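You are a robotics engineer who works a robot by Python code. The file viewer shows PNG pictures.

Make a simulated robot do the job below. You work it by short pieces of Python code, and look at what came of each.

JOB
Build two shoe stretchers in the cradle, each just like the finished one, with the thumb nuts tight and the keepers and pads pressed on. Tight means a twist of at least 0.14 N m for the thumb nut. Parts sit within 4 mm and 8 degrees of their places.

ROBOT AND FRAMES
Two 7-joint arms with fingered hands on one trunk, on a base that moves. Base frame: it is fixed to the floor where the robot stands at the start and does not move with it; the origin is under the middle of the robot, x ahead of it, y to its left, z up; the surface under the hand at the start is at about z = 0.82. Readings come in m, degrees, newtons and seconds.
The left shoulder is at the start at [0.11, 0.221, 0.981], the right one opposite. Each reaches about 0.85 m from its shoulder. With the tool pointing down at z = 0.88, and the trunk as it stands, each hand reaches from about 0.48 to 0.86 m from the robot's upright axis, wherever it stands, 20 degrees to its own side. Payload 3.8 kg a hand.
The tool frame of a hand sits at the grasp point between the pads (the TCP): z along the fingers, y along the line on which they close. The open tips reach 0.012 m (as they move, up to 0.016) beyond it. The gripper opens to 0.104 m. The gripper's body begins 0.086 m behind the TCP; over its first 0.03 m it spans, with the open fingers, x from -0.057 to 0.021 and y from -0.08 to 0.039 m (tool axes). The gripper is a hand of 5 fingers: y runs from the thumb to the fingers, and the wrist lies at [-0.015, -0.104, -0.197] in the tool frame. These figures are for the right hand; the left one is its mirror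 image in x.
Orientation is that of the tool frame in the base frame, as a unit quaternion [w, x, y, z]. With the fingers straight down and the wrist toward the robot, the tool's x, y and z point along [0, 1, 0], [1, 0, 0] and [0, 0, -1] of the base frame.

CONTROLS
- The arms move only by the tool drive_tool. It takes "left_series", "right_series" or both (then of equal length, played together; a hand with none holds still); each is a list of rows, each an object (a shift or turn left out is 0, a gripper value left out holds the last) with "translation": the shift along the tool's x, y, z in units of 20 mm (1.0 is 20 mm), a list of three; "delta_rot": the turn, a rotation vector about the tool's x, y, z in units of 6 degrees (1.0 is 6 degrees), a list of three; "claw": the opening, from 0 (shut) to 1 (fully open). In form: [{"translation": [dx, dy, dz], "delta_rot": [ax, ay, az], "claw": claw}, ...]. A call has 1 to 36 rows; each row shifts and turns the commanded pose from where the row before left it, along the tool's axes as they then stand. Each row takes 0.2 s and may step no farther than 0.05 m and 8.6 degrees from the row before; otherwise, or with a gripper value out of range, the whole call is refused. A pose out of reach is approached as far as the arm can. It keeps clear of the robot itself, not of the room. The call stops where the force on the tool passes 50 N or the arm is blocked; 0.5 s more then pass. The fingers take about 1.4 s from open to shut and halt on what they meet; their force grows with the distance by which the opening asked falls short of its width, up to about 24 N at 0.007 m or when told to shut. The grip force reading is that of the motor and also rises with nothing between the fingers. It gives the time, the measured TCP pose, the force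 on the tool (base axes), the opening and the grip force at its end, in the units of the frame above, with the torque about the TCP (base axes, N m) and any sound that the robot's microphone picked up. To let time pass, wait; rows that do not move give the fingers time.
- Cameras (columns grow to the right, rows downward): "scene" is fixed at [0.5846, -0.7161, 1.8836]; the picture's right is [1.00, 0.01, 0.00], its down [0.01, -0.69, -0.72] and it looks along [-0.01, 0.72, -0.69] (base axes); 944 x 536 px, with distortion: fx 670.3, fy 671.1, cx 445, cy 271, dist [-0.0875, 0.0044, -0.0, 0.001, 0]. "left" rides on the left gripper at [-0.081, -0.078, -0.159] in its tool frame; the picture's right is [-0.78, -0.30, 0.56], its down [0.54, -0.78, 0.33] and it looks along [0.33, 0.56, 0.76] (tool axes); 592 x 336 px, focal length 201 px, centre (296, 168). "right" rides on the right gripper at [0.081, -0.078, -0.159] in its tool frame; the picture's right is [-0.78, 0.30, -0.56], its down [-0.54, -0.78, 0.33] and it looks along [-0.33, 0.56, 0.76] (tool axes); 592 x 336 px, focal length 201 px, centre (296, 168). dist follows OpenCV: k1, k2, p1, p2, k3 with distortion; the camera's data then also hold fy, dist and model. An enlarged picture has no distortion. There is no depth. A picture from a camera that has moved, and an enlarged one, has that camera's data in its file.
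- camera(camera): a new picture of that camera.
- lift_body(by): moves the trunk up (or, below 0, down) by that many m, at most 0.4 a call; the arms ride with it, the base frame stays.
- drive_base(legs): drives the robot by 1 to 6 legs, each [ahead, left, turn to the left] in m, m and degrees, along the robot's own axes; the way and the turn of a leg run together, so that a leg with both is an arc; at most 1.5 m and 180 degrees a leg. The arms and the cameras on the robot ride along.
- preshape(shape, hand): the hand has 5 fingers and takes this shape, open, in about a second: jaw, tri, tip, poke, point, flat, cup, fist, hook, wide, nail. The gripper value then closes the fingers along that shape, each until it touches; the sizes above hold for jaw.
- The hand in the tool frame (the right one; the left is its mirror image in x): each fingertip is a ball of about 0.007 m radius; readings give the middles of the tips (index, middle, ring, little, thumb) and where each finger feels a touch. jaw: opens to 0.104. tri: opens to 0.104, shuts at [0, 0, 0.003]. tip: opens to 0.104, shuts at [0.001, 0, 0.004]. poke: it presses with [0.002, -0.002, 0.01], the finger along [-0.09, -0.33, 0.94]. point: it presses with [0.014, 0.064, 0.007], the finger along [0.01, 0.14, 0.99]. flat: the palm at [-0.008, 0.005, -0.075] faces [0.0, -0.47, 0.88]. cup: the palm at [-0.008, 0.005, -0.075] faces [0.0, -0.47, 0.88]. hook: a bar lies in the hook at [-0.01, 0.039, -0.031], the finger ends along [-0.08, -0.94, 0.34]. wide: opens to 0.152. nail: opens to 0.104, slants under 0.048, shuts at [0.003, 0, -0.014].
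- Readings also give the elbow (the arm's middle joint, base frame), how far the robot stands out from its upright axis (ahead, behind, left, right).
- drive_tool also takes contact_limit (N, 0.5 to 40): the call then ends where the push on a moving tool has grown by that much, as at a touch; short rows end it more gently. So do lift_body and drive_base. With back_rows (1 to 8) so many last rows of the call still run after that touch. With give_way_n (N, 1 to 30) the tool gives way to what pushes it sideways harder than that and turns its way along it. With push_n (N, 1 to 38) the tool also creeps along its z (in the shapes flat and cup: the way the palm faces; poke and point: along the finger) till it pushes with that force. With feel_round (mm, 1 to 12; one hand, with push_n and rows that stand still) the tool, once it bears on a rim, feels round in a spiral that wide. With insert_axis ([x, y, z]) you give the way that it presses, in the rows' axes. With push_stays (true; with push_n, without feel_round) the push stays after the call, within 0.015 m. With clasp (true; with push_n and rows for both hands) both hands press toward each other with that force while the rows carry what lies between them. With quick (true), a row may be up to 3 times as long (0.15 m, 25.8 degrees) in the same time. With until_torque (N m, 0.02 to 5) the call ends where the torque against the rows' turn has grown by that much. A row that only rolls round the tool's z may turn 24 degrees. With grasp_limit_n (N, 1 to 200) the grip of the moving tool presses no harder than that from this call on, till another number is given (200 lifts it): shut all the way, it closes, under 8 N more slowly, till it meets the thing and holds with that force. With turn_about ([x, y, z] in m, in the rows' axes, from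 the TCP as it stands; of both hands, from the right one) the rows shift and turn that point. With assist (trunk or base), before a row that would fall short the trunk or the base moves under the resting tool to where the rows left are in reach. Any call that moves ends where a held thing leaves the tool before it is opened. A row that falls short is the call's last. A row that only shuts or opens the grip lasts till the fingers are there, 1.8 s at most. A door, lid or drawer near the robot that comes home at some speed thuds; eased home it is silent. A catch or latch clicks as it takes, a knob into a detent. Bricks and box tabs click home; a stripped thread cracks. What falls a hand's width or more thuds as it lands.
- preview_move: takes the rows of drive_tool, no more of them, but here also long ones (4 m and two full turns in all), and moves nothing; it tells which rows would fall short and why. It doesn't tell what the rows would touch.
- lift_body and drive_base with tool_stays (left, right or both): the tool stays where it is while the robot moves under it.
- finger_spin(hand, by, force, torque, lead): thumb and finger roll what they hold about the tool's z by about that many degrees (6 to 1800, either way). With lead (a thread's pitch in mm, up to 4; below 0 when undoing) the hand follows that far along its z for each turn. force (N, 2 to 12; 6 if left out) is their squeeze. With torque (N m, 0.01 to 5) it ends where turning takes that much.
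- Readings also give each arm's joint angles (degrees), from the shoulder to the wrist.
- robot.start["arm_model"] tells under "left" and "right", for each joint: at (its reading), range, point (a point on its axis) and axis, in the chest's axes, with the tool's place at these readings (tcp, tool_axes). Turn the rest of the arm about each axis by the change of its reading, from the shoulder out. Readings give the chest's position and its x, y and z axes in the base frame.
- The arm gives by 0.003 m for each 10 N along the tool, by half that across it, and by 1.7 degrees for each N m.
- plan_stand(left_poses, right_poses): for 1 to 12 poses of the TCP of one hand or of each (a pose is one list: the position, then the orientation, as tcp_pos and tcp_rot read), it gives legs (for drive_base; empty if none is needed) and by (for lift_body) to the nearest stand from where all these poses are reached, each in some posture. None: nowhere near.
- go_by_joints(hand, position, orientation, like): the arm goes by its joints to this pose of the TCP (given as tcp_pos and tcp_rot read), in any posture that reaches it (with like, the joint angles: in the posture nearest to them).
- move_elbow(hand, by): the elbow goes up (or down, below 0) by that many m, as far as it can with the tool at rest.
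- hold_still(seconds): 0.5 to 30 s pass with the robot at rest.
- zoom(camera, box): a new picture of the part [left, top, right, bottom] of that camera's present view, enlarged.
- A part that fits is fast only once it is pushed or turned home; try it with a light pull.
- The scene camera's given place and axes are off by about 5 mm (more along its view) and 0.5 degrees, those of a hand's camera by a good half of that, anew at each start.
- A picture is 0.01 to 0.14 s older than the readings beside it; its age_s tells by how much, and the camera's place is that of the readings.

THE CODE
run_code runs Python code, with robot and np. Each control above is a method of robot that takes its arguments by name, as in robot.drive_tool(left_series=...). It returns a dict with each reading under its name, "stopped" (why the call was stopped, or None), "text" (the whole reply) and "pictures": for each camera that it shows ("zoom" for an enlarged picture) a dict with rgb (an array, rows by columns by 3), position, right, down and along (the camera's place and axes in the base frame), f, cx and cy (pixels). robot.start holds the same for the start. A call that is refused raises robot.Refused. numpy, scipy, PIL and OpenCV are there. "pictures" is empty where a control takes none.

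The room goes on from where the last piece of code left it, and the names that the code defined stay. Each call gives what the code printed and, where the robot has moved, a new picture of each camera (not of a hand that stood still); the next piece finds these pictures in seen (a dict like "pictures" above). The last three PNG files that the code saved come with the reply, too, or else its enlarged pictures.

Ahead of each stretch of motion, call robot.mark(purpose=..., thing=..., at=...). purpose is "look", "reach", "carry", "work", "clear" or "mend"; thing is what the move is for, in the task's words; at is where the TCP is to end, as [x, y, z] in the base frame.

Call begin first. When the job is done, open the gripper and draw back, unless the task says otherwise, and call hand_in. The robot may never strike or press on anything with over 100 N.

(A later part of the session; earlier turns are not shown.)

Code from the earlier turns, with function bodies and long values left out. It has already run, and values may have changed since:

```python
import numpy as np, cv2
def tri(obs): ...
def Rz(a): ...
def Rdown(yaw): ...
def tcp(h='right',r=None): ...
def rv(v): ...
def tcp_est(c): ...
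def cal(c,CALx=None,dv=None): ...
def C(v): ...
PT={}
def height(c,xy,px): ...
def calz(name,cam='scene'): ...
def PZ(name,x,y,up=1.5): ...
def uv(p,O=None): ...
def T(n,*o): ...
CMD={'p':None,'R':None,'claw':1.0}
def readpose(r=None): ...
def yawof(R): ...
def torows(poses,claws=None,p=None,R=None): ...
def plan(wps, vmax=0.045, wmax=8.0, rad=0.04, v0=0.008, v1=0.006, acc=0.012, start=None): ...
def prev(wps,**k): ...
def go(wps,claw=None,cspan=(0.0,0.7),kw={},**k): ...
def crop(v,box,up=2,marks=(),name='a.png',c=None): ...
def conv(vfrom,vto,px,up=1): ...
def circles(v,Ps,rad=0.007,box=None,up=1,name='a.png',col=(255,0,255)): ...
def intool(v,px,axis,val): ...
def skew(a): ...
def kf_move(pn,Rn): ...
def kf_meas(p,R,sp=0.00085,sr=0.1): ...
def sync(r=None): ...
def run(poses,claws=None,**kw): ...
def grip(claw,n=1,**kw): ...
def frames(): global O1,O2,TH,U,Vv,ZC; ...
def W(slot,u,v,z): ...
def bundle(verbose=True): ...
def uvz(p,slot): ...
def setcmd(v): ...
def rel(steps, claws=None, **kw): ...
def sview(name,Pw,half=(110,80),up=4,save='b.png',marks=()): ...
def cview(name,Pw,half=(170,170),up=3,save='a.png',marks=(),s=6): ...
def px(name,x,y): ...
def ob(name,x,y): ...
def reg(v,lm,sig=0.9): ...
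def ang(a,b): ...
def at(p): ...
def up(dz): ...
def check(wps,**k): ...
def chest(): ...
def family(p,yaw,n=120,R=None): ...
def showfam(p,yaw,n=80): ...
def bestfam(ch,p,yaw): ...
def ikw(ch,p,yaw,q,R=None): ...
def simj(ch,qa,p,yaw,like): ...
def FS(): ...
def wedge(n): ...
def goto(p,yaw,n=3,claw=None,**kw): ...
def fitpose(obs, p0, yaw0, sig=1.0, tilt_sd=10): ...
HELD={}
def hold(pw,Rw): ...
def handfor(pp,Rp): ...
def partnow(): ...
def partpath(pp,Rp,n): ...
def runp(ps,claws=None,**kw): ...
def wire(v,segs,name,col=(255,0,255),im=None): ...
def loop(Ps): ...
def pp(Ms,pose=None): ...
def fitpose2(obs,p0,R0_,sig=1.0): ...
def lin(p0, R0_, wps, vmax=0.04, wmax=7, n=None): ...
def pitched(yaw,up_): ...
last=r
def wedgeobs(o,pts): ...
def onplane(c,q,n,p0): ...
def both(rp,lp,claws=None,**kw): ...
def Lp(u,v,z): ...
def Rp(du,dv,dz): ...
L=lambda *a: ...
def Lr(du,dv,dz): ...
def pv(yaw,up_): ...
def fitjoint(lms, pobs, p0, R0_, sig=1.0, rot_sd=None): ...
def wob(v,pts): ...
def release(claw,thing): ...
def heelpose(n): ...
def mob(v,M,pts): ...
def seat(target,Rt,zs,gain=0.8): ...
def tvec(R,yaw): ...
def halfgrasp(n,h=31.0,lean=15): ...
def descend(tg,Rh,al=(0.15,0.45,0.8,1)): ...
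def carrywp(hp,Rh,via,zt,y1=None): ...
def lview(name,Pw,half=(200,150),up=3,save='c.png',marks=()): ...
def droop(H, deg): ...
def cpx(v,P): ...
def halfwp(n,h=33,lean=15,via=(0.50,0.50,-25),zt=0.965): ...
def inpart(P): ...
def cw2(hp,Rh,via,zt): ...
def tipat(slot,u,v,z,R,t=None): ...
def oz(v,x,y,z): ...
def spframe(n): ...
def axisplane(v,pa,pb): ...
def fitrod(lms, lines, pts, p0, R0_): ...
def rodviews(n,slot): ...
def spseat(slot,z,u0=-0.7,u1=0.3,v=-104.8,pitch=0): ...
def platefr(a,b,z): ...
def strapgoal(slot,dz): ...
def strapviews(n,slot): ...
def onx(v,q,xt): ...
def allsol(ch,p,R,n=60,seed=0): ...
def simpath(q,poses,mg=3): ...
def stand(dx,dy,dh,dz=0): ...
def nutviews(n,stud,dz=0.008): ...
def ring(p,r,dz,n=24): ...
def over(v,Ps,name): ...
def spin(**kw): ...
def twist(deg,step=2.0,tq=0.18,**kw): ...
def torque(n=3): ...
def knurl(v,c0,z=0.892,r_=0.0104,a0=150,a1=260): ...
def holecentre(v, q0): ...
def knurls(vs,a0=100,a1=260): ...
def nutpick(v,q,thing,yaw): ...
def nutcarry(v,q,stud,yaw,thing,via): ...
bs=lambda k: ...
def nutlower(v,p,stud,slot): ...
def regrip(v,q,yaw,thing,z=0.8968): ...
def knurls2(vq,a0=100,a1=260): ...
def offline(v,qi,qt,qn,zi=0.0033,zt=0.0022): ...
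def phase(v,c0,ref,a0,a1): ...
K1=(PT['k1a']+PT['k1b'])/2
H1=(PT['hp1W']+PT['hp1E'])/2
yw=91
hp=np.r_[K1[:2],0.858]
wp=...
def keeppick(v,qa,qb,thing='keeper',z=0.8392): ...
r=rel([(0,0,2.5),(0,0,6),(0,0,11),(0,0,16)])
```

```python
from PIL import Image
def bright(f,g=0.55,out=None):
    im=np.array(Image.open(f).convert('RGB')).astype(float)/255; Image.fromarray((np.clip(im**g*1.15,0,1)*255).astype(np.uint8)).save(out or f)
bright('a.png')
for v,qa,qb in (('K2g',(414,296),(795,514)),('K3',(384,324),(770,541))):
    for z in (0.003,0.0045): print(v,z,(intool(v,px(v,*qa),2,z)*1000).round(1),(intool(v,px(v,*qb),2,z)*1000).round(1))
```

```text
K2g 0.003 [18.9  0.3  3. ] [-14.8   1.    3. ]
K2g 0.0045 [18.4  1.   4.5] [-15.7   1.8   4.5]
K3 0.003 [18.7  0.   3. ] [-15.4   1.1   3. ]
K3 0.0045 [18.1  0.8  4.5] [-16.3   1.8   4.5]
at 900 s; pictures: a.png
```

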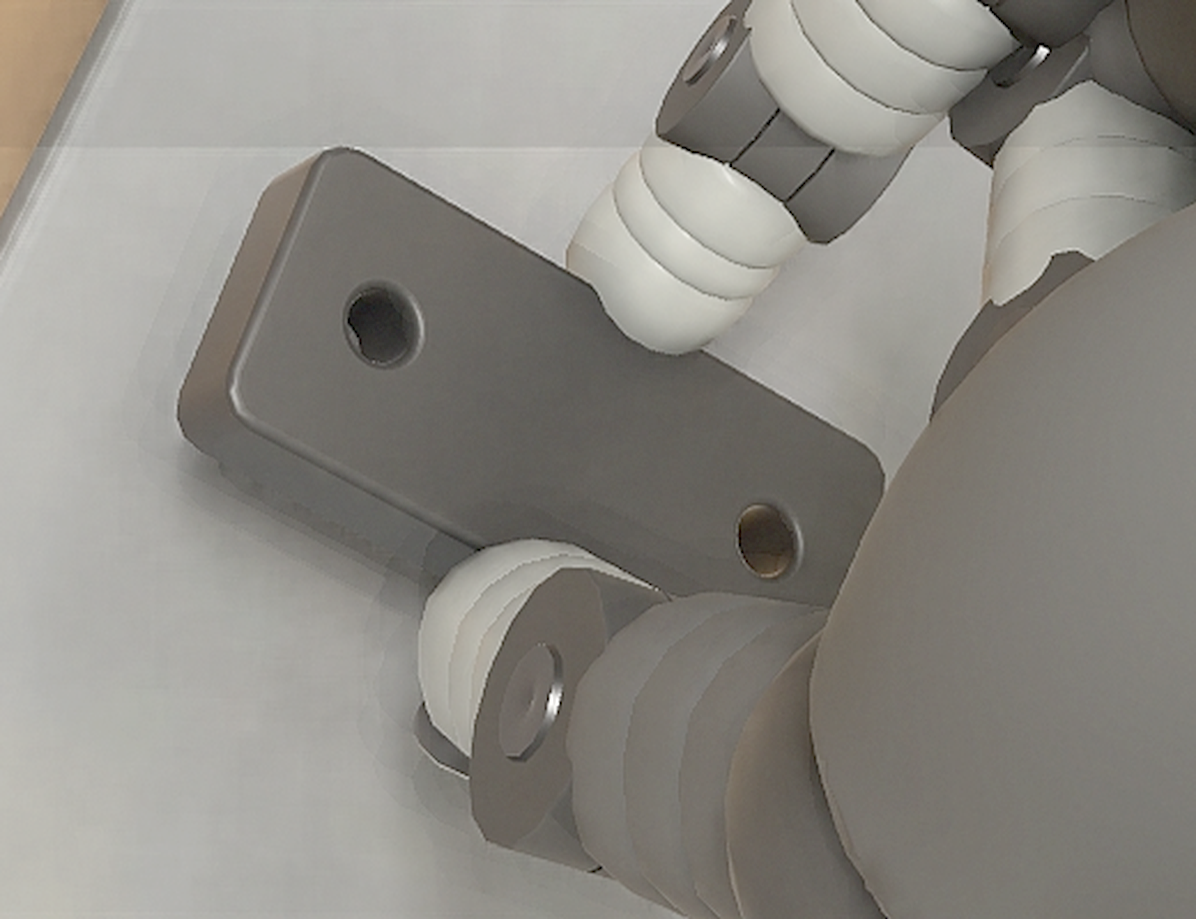

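```python
def keephold(v,qW,qE,zt=0.0033):
    setcmd(v); CMD['yaw']=yawof(CMD['R']); a=intool(v,px(v,*qW),2,zt); b=intool(v,px(v,*qE),2,zt); x=(b-a)/np.linalg.norm(b-a); z=np.array([0,0,-1.]); HELD['t']=(a+b)/2; HELD['R']=np.c_[x,np.cross(z,x),z]; print('in tool',(HELD['t']*1000).round(1),x.round(3),round(np.linalg.norm(b-a)*1000,1))
def keepviews(n,s):
    H=(PT['hp%dW'%s]+PT['hp%dE'%s])/2; mk=list(pp([(-17,0,0),(17,0,0)]))+[PT['hp%dW'%s],PT['hp%dE'%s]]; c_=H+[0,0,0.005]
    cview(n,c_,(260,200),2.3,'a.png',marks=mk); bright('a.png',0.7); sview(n+'s',c_,(110,80),5,'b.png',marks=mk); bright('b.png',0.7); lview(n+'l',c_,(150,115),4,'c.png',marks=mk); bright('c.png',0.7)
keephold('K3',(384,324),(770,541))
H1=(PT['hp1W']+PT['hp1E'])/2; d=PT['hp1E']-PT['hp1W']; a1=np.degrees(np.arctan2(d[1],d[0])); print(a1)
hp,Rh=handfor(H1+[0,0,0.018],Rz(a1)); yw=yawof(Rh); print(hp,yw)
wp=[(CMD['p']+[0,0,0.06],CMD['yaw']),(np.array([0.47,0.33,0.95]),92),(np.r_[hp[:2],0.945],yw),(hp,yw)]
if check(wp,vmax=0.035):
    robot.mark(purpose='carry',thing='keeper',at=at(hp)); r=go(wp,vmax=0.035); print(r['right_fingertips']); keepviews('K4',1)
```

```text
in tool [1.5 0.7 3.3] [-1.     0.031  0.   ] 34.2
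4.52467453366859
[0.4096 0.6009 0.9003] 92.77233464269736
t 905.1 stop None | p [0.4103, 0.6005, 0.901] yaw 92.7 tilt 0.3 F [1.2, -0.7, 0.3] M [-0.01, 0.0, 0.0] w 0.0163 g 10.1 q [82.6, 36.5, -82.4, 102.9, 76.7, -54.3, 2.3] elb [0.4299, 0.1668, 1.0965]
    right_touch: [[0.0002, 0.0118, 0.0041], -, -, -, [0.0002, -0.01, 0.0036]]
    right joints allow a turn about the tool's z of: [170.0, -160.0]
    read-cmd mm [ 0.7 -0.4  0.7] deg [ 0.23 -0.11 -0.02]
[[0.0, 0.0165, 0.0045], [-0.0085, -0.0018, -0.0593], [-0.0252, -0.0045, -0.0656], [-0.0368, -0.0057, -0.071], [0.0001, -0.0154, 0.0023]]
at 905 s; pictures: scene, right, a.png, b.png, c.png
```

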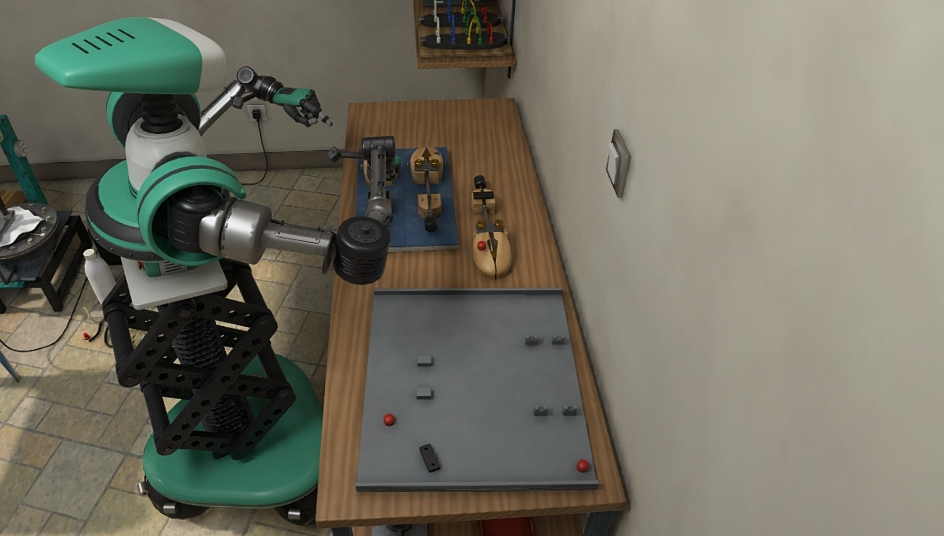

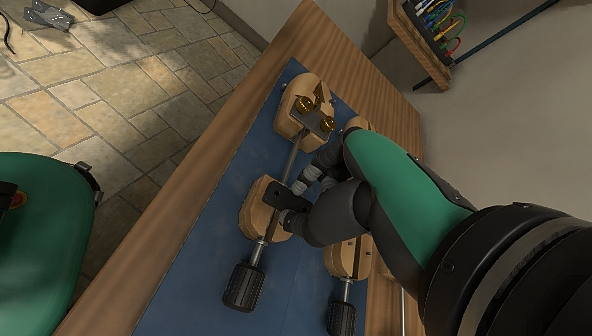

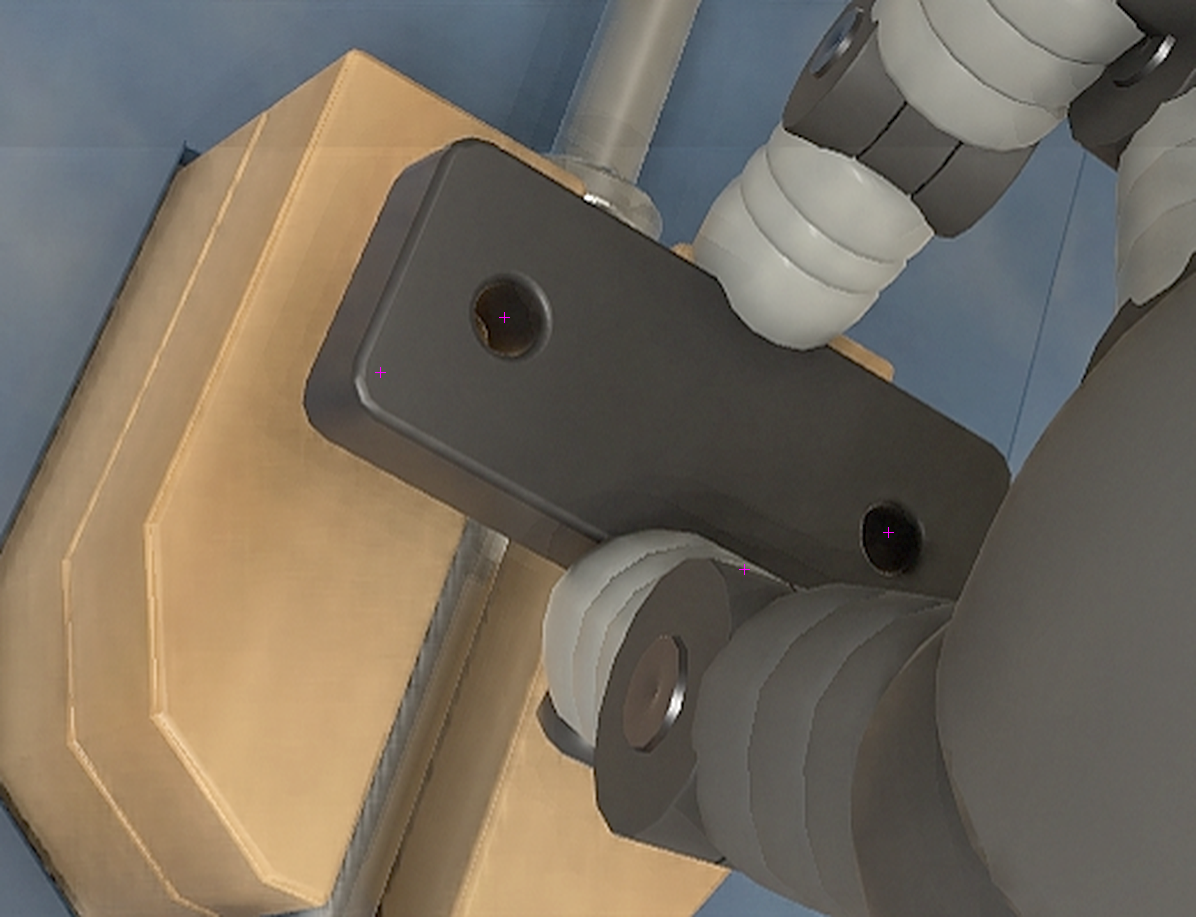

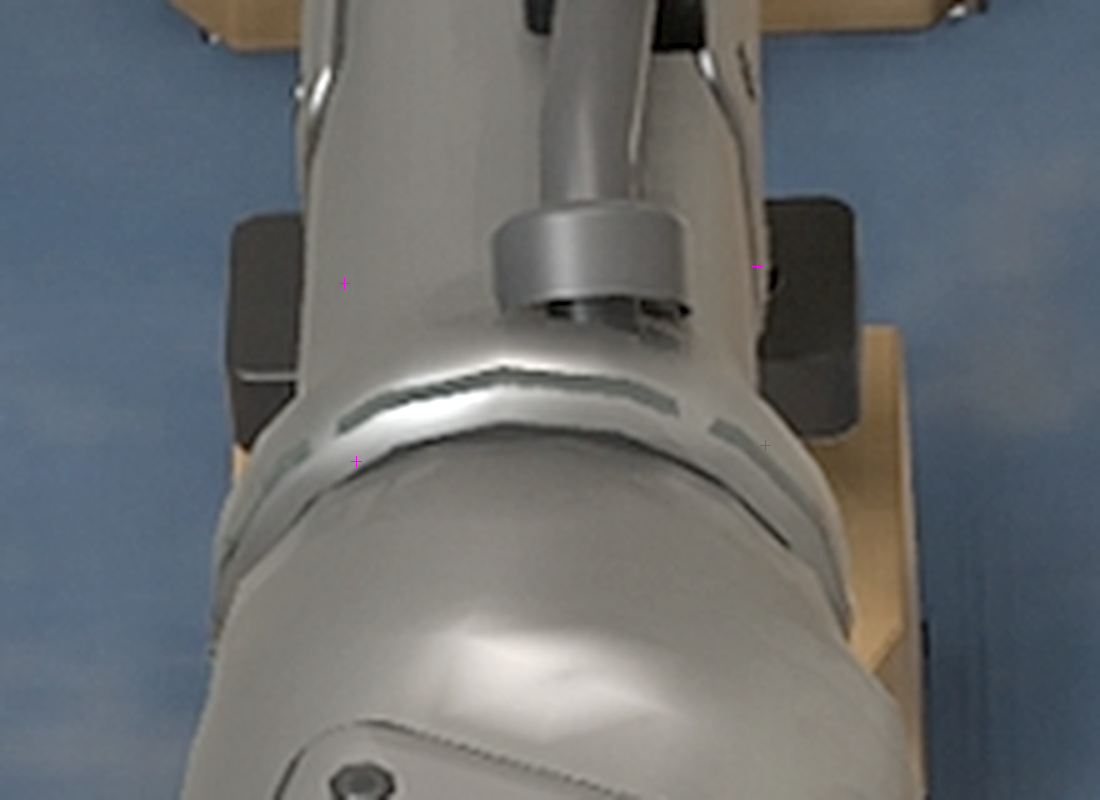

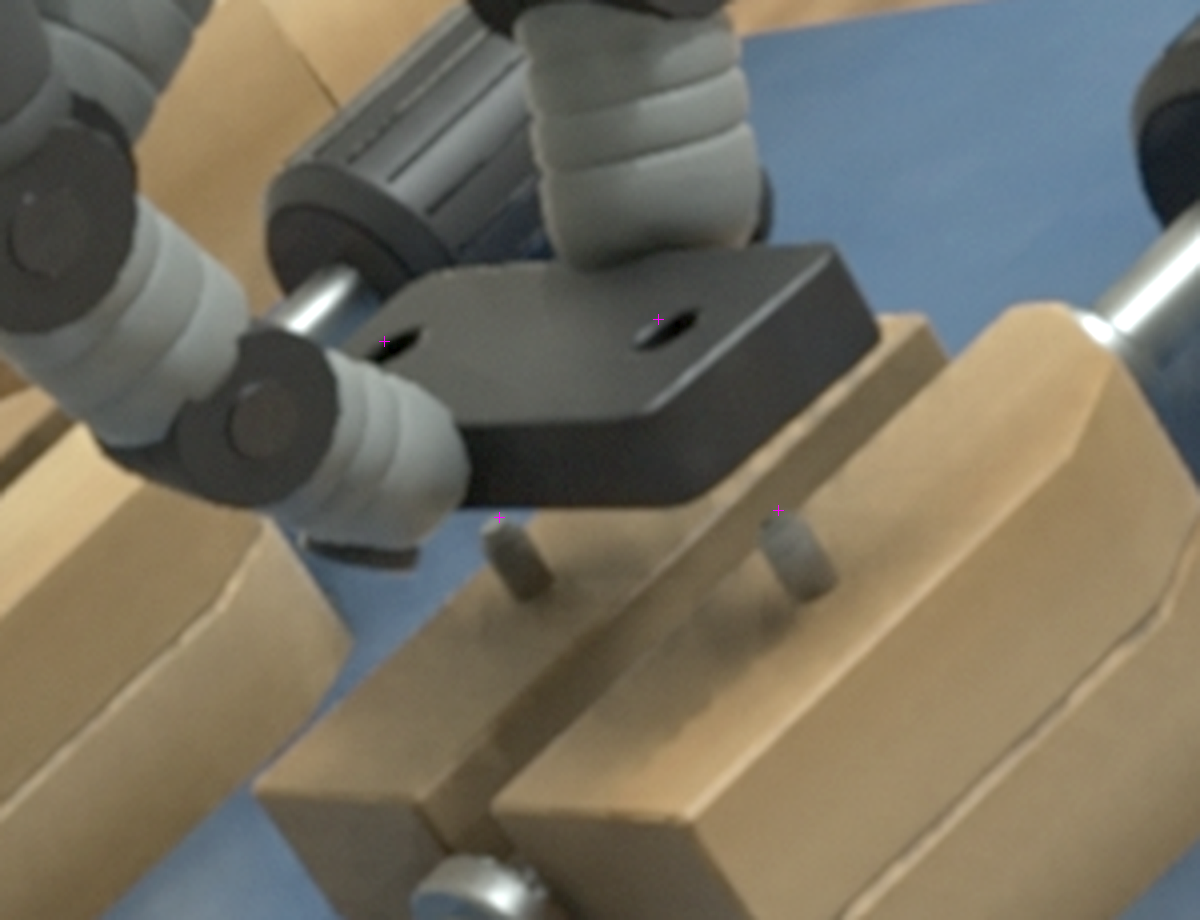

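```python
ZH=0.8714
for k,q in (('e1NW',(238,295)),('e1NE',(899,268)),('e1Wv',(230,604)),('e1Wv2',(303,689)),('e1iW',(510,284)),('e1iE',(625,281))): PT[k]=oz('K1a',*q,ZH); print(k,uvz(PT[k],1))
for k,q in (('e2NW',(218,293)),('e2NE',(874,266)),('e2Wv',(235,598)),('e2Wv2',(314,684)),('e2iW',(488,282)),('e2iE',(605,279))): PT[k]=oz('K1b',*q,ZH); print(k,uvz(PT[k],2))
p0,R0_=partnow()
res=fitjoint([('K4','e1NW',(354,50)),('K4','e1NE',(893,366)),('K4','e1Wv',(152,524)),('K4','e1Wv2',(158,714)),
  ('K4l','hp1W',(775,520)),('K4l','hp1E',(495,527)),('K4l','e1NW',(690,822)),('K4l','e1NE',(254,789)),('K4l','e1iW',(494,806)),('K4l','e1iE',(420,799))],
  [('K4',(-17,0,0),(511,315)),('K4',(17,0,0),(893,538)),('K4l',(-17,0,0),(668,330)),('K4l',(17,0,0),(398,345)),('K4s',(-26,0,0),(230,296)),('K4s',(26,0,0),(858,276))],p0,R0_,rot_sd=5)
p,R=res; print(uvz(p,1),uvz(H1,1)); 
for m,k in (((-17,0,-9),'hp1W'),((17,0,-9),'hp1E')): print(k,uvz(p+R@(np.array(m)/1000),1)-uvz(PT[k],1))
```

```text
e1NW [ -27.9 -107.2   31.5]
e1NE [  27.8 -106.8   31.5]
e1Wv [ -27.8 -149.6   31.5]
e1Wv2 [ -21.5 -161.3   31.5]
e1iW [  -5.  -107.    31.5]
e1iE [   4.7 -107.2   31.5]
e2NW [ -28.2 -106.9   31.5]
e2NE [  27.2 -106.5   31.5]
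e2Wv [ -28.3 -148.9   31.5]
e2Wv2 [ -22.2 -160.8   31.5]
e2iW [  -5.4 -106.8   31.5]
e2iE [   4.5 -106.9   31.5]
res [1.6 1.3 2.1 1.4 0.5 0.8 0.9 1.1 0.3 0.4 0.7 0.3 0.5 0.3 0.6 0.2] sd [0.2 0.2 0.2] [5.  0.6 0.4] dv [array([-1.6, -1.5,  0.5]), array([-0.1, -0.3,  0.3])] rot [ 0.1 -0.6 -0.9]
[  -0.3 -133.7   57. ] [  -0.  -132.8   39.1]
hp1W [-0.2 -0.6  8.8]
hp1E [-0.2 -1.3  9.1]
at 905 s; pictures: none, as the robot has not moved
```

```python
def keeplower(v,p,R,s,lim=3):
    setcmd(v); CMD['yaw']=yawof(CMD['R']); hold(p,R); H=(PT['hp%dW'%s]+PT['hp%dE'%s])/2; dd=PT['hp%dE'%s]-PT['hp%dW'%s]
    dy=np.degrees(np.arctan2(dd[1],dd[0])-np.arctan2(R[1,0],R[0,0])); d=uvz(H,s)-uvz(p,s); g=-d[2]-9; print('corr',d,round(dy,1),'gap',g)
    zs=[0.35*(g-1),0.75*(g-1),g-0.5]+[g+x for x in (1,2.2,3.4,4.6,5.8,7,8)]
    st=[(d[0]*min(1,0.7+0.3*i),d[1]*min(1,0.7+0.3*i),-z,dy*min(1,0.7+0.3*i)) for i,z in enumerate(zs)]
    r=rel(st,contact_limit=lim); print('keeper top',uvz(partnow()[0],s)); return r
robot.mark(purpose='carry',thing='keeper',at=at(H1+[0,0,0.009]))
r=keeplower('K4',p,R,1); keepviews('K5',1)
```

```text
corr [  0.3   0.9 -17.9] 1.2 gap 8.899999999999999
t 907.3 stop None | p [0.41, 0.6006, 0.8837] yaw 94.0 tilt 0.1 F [0.4, -0.8, 2.0] M [-0.01, 0.02, -0.01] w 0.0153 g 9.4 q [81.0, 35.9, -83.0, 101.5, 76.5, -52.9, -0.3] elb [0.4254, 0.1694, 1.0908]
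    right_touch: [[0.0, 0.0118, 0.0038], -, -, -, [-0.0004, -0.01, 0.0022]]
    right joints allow a turn about the tool's z of: [170.0, -150.0]
    read-cmd mm [ 0.9  0.4 -1.1] deg [-0.21 -0.04  0.  ]
keeper top [   0.1 -132.8   39.9]
at 907 s; pictures: scene, right, a.png, b.png, c.png
```

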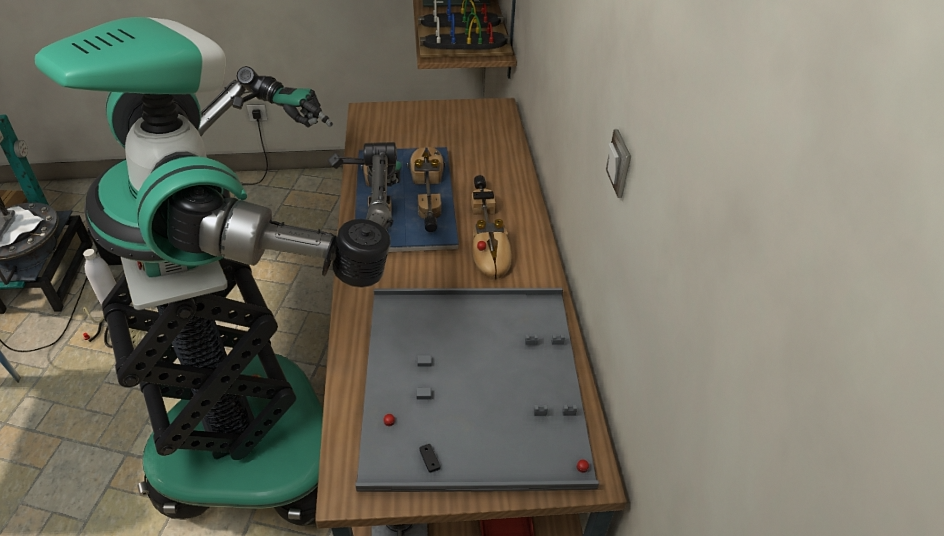

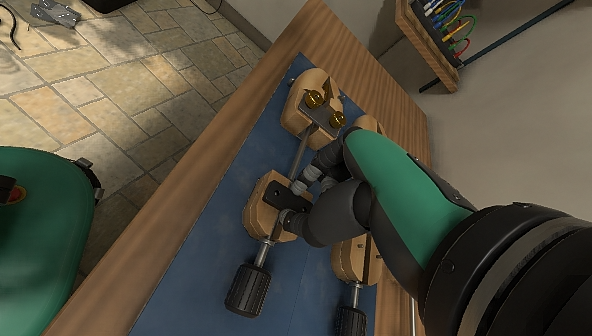

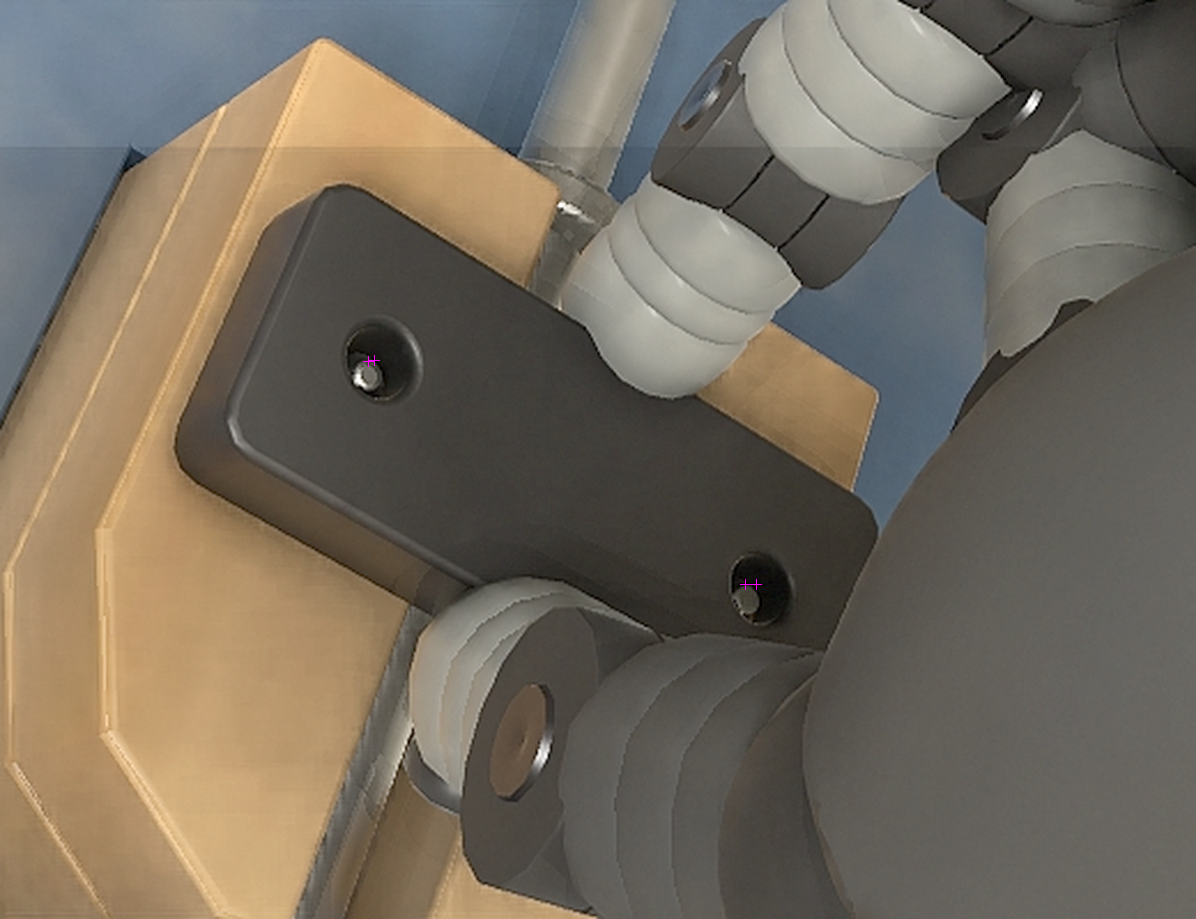

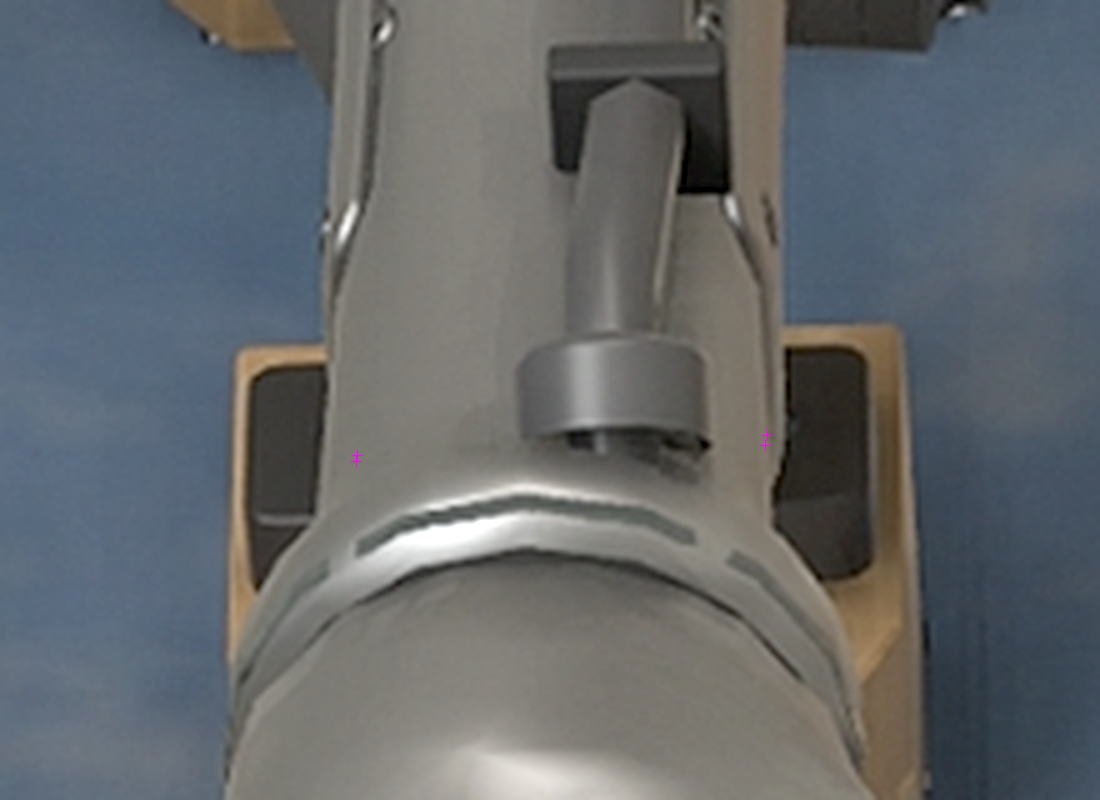

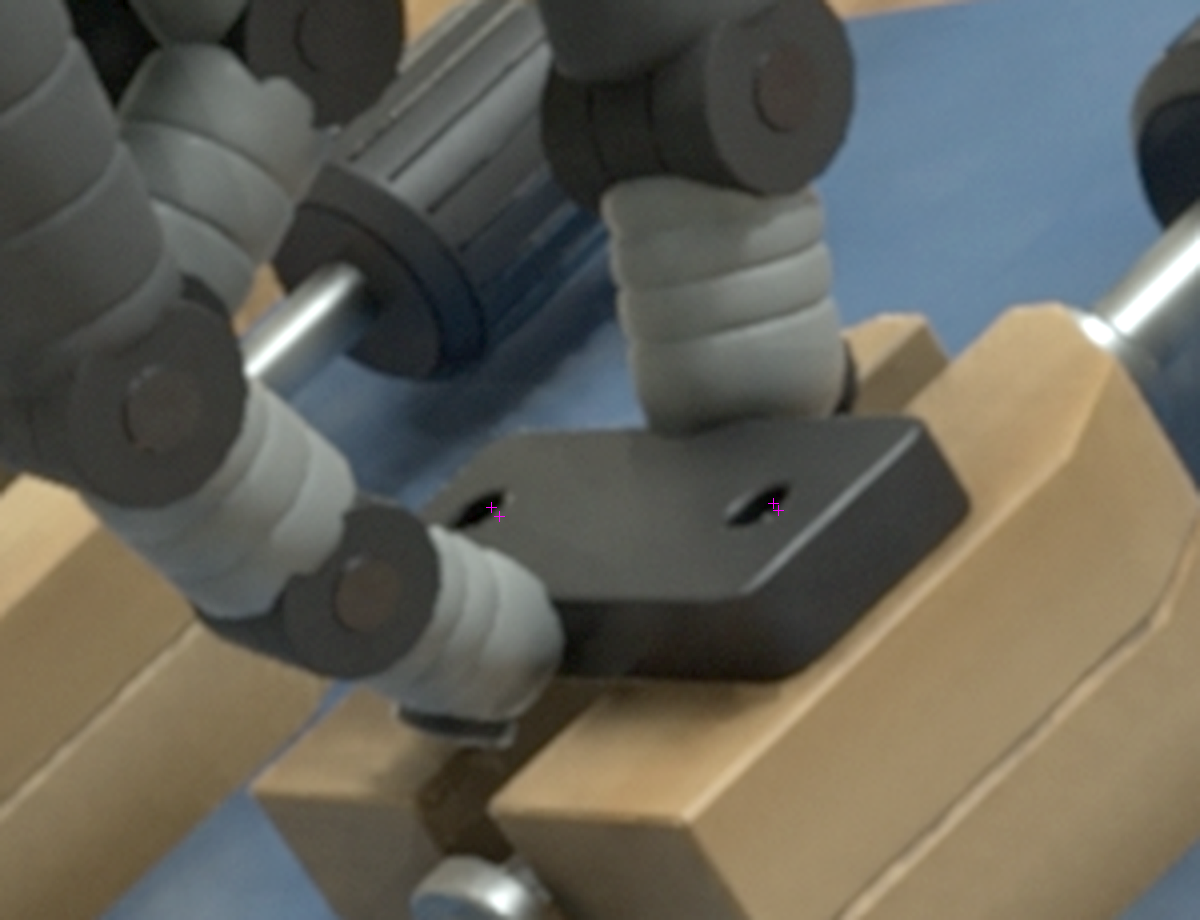

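```python
p0,R0_=partnow()
res=fitjoint([('K5','e1NW',(322,39)),('K5','e1NE',(879,391)),('K5','e1Wv',(104,530)),('K5','e1Wv2',(109,733)),('K5','hp1W',(370,376)),('K5','hp1E',(746,601)),
  ('K5l','hp1W',(775,520)),('K5l','hp1E',(495,527)),('K5l','e1NW',(688,822)),('K5l','e1NE',(252,789)),('K5l','e1iW',(492,806))],
  [('K5',(-17,0,0),(383,359)),('K5',(17,0,0),(762,588)),('K5l',(-17,0,0),(759,505)),('K5l',(17,0,0),(484,509)),('K5s',(-26,0,0),(250,443)),('K5s',(26,0,0),(870,422))],p0,R0_,rot_sd=5)
p,R=res
for m,k in (((-17,0,0),'hp1W'),((17,0,0),'hp1E')): print(k,uvz(p+R@(np.array(m)/1000),1),uvz(PT[k],1))
lview('K5m',H1+np.array([-0.02,0,-0.005]),(70,55),8,'a.png'); bright('a.png',0.6)
lview('K5f',(PT['fkW']+PT['fkE'])/2,(70,55),8,'b.png'); bright('b.png',0.6)
print(PT['fkW'],PT['fkE'])
```

```text
res [1.2 0.6 2.6 2.2 1.5 2.4 0.5 0.7 0.7 1.  0.5 0.7 0.3 0.5 0.2 1.2 0.3] sd [0.1 0.2 0.2] [5.  0.6 0.4] dv [array([-1.1, -0. ,  1.2]), array([-0.1, -0.4,  0.3])] rot [ 0.1 -0.4 -0.4]
hp1W [ -17.2 -132.3   40.8] [ -17.  -132.8   39.1]
hp1E [  16.8 -132.5   41. ] [  16.9 -132.7   39.1]
[0.6518 0.6454 0.8654] [0.6857 0.6479 0.8654]
at 907 s; pictures: a.png, b.png
```

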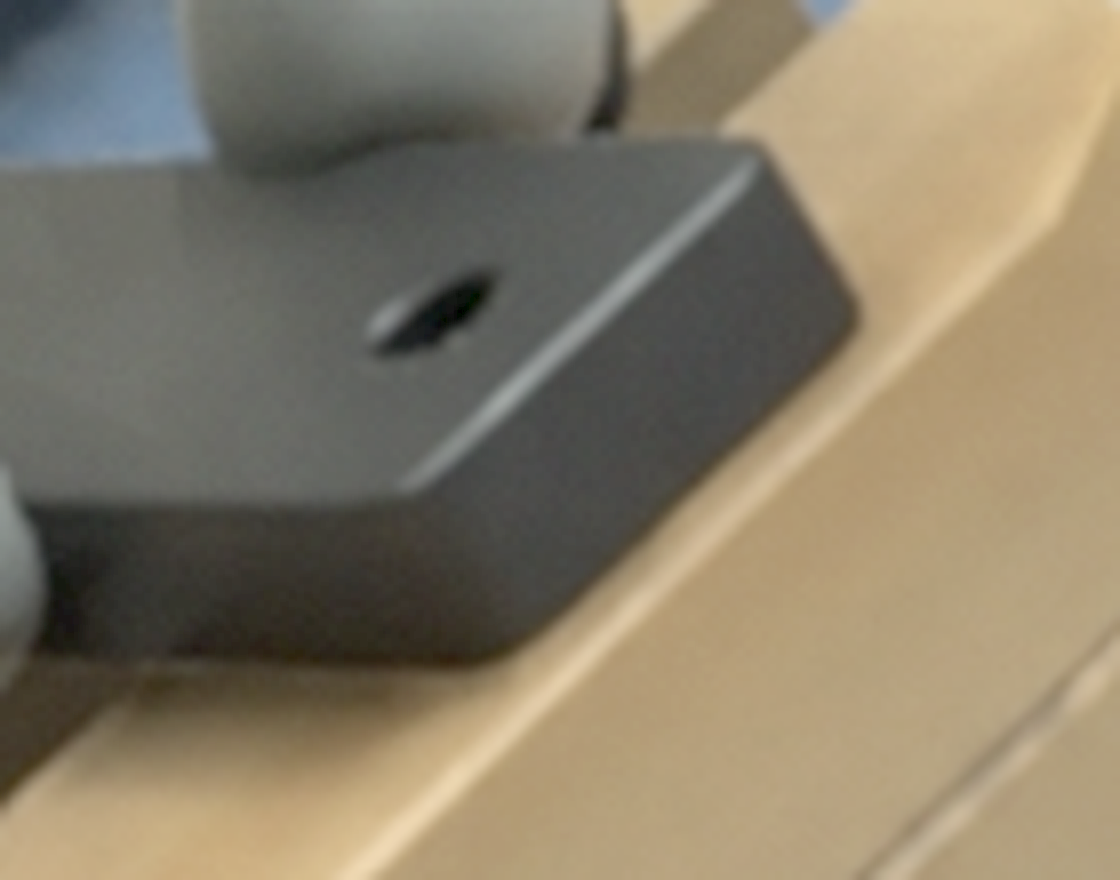

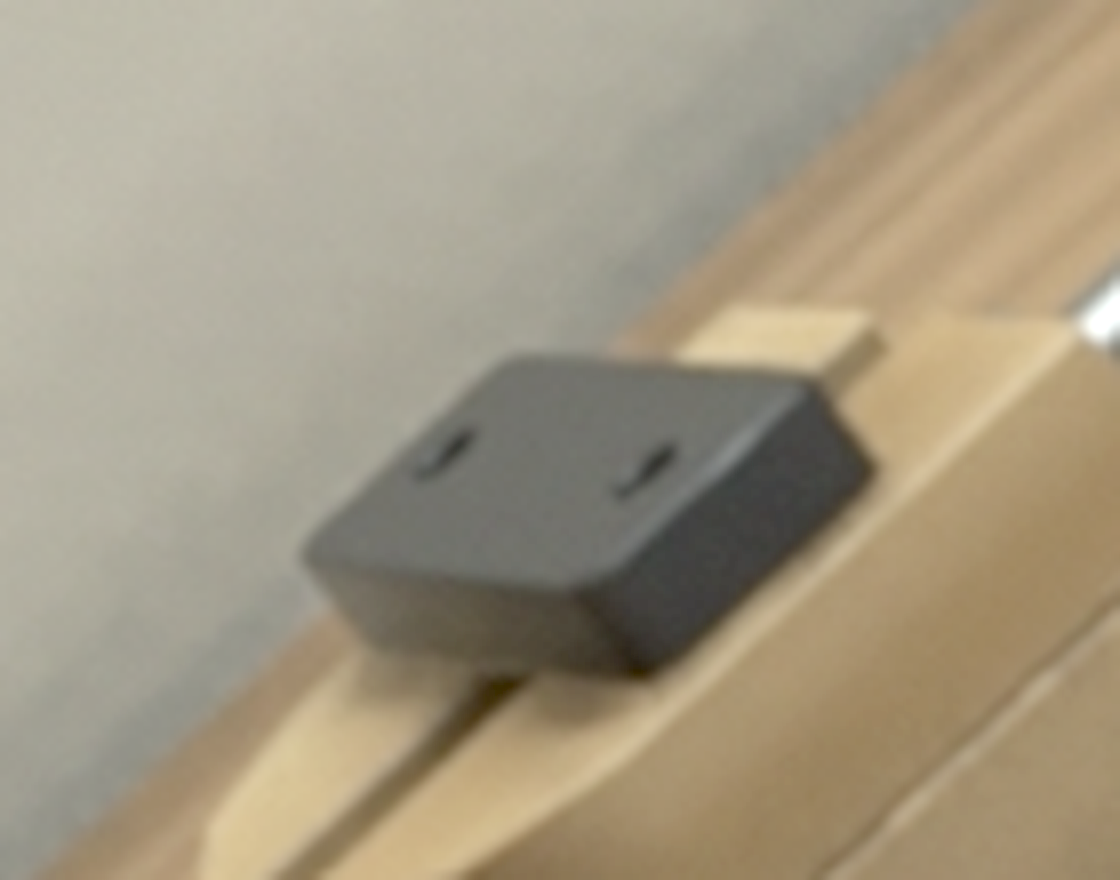

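```python
setcmd('K5'); CMD['yaw']=yawof(CMD['R'])
uh=uvz(CMD['p'],1); print(uh)
robot.mark(purpose='work',thing='keeper',at=at(PT['hp1W']+[0,0,0.012]))
r=grip(0.27,1)
kW=uvz(p+R@np.array([-0.017,0,0]),1); du,dv=kW[0]+0.8-uh[0],kW[1]-uh[1]
r=rel([(0,0,5),(0.15*du,0,11),(0.55*du,0.5*dv,14),(0.9*du,dv,14),(du,dv,12.5)],claws=[0.27,0.27,0.12,0.0,0.0],grasp_limit_n=20)
print(r['right_fingertips']); keepviews('K6',1)
```

```text
[   0.8 -134.    45.4]
t 908.8 stop None | p [0.41, 0.6013, 0.8828] yaw 94.0 tilt 0.1 F [-0.3, 0.1, 1.2] M [0.01, -0.02, -0.02] w 0.032 g 0.0 q [81.0, 35.9, -83.0, 101.4, 76.5, -52.9, -0.3] elb [0.4254, 0.1694, 1.0908]
    left_mean force: [-0.16, 0.18, 0.12]
    right_mean force: [0.38, 0.06, 1.25]
    right_touch: [[-0.0033, 0.0243, 0.0119], -, -, -, -]
    right joints allow a turn about the tool's z of: [170.0, -150.0]
    tips [0.0004, 0.0227, 0.0035] [-0.0005, -0.0239, 0.0027]
t 910.3 stop None | p [0.3915, 0.6027, 0.8968] yaw 94.0 tilt 0.1 F [-0.6, 0.6, 0.4] M [0.02, -0.03, 0.02] w 0.0145 g 0.1 q [81.8, 35.8, -82.6, 104.7, 74.9, -54.4, 3.7] elb [0.4271, 0.1702, 1.0916]
    right joints allow a turn about the tool's z of: [170.0, -160.0]
    read-cmd mm [-0.3  1.9 -1. ] deg [ 0.01 -0.02 -0.17]
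[[0.0015, 0.0117, 0.004], [-0.0086, -0.0037, -0.0474], [-0.025, -0.0067, -0.0543], [-0.0369, -0.0093, -0.0603], [0.0006, -0.015, 0.0022]]
at 911 s; pictures: scene, right, a.png, b.png, c.png
```

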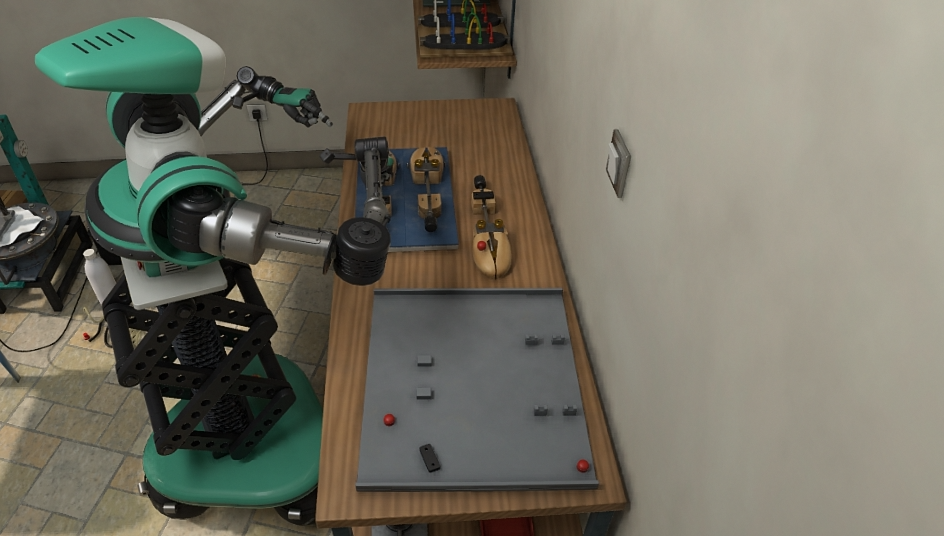

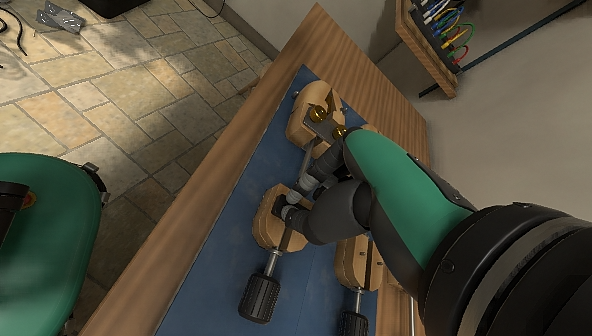

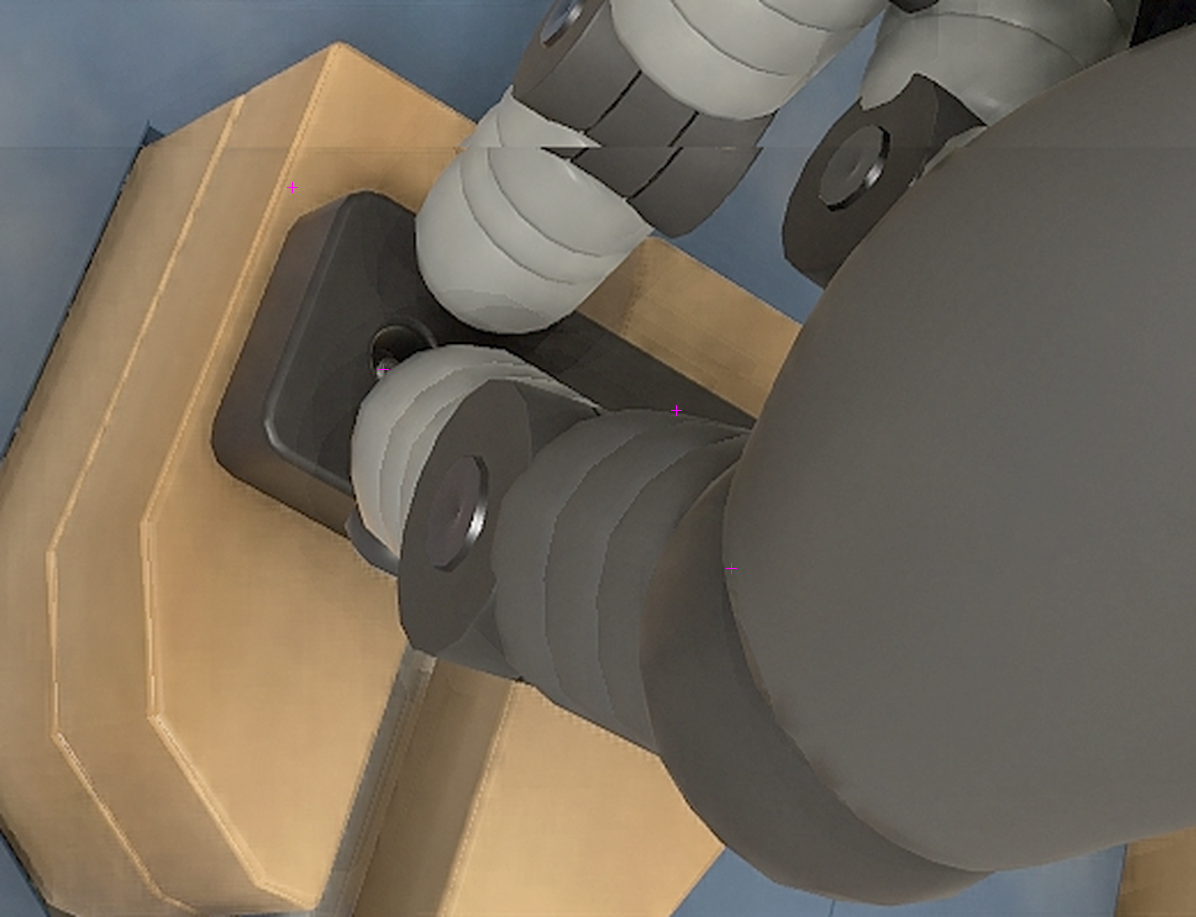

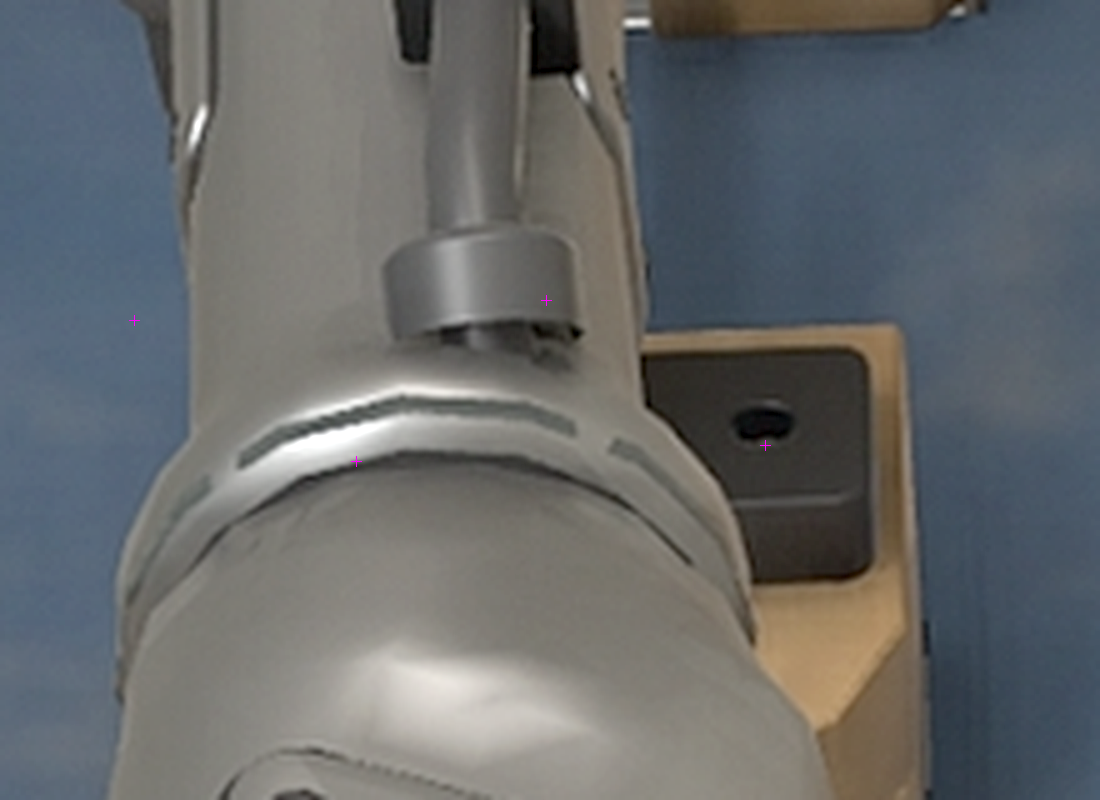

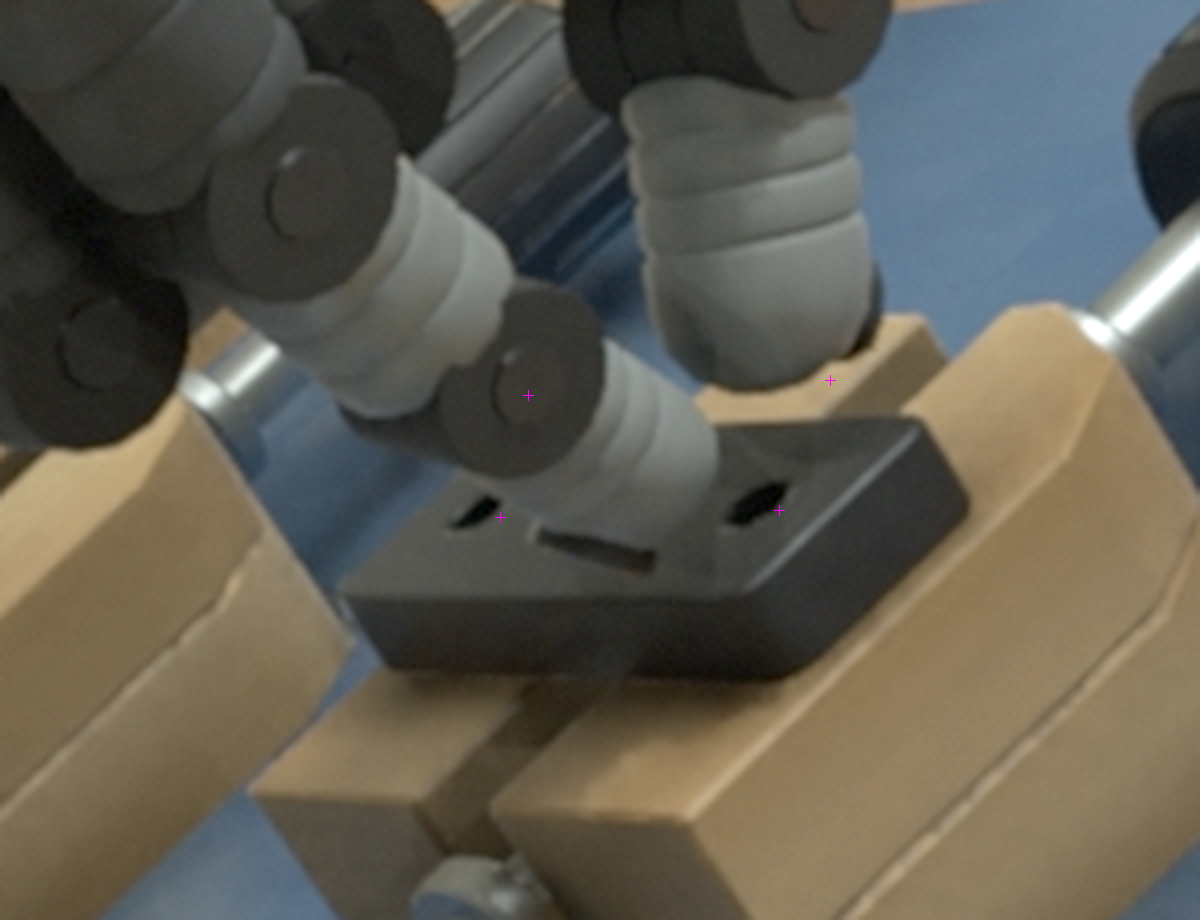

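```python
def press(du,dv,gap,lim=22,over_=13):
    zs=[gap*0.6,gap]+[gap+1.5*i for i in range(1,int(over_/1.5)+1)]
    r=rel([(du*min(1,0.7+0.3*i),dv*min(1,0.7+0.3*i),-z) for i,z in enumerate(zs)],contact_limit=lim); print(r['right_fingertips'][0],r['right_fingertips'][4]); return r
r=press(0,-1.3,4.5); print(r['text'][-400:])
lview('K7l',H1+[0,0,0.005],(150,115),4,'c.png'); bright('c.png',0.7)
```

```text
t 913.4 stop stopped in row 10 (right hand): the force on the tool changed by as much as was asked; the commanded pose now lies on the row's line, as far along as the tool got | p [0.3926, 0.6016, 0.8918] yaw 94.0 tilt 0.2 F [0.7, 0.6, 3.2] M [0.02, 0.01, -0.01] w 0.0001 g 19.9 q [82.0, 36.0, -83.6, 104.7, 75.0, -53.4, 3.7] elb [0.4279, 0.1701, 1.0929]
    right joints allow a turn about the tool's z of: [170.0, -160.0]
    heard: snap
    stopped in row 10 (right hand): the force on the tool changed by as much as was asked; the commanded pose now lies on the row's line, as far along as the tool got
[0.0023, 0.0015, 0.0043] [-0.0025, -0.0051, 0.002]
, 0.221]
robot x, y, heading: [-0.0098, 0.3508, 29.4]
stands out: [0.539, 0.391, 0.497, 0.434]
chest position: [-0.0038, 0.3538, 1.1632]
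chest axes: [[0.8667, 0.4819, -0.1288], [-0.4859, 0.874, 0.0], [0.1126, 0.0626, 0.9917]]
heard: snap
stopped in row 10 (right hand): the force on the tool changed by as much as was asked; the commanded pose now lies on the row's line, as far along as the tool got
at 913 s; pictures: scene, right, c.png
```

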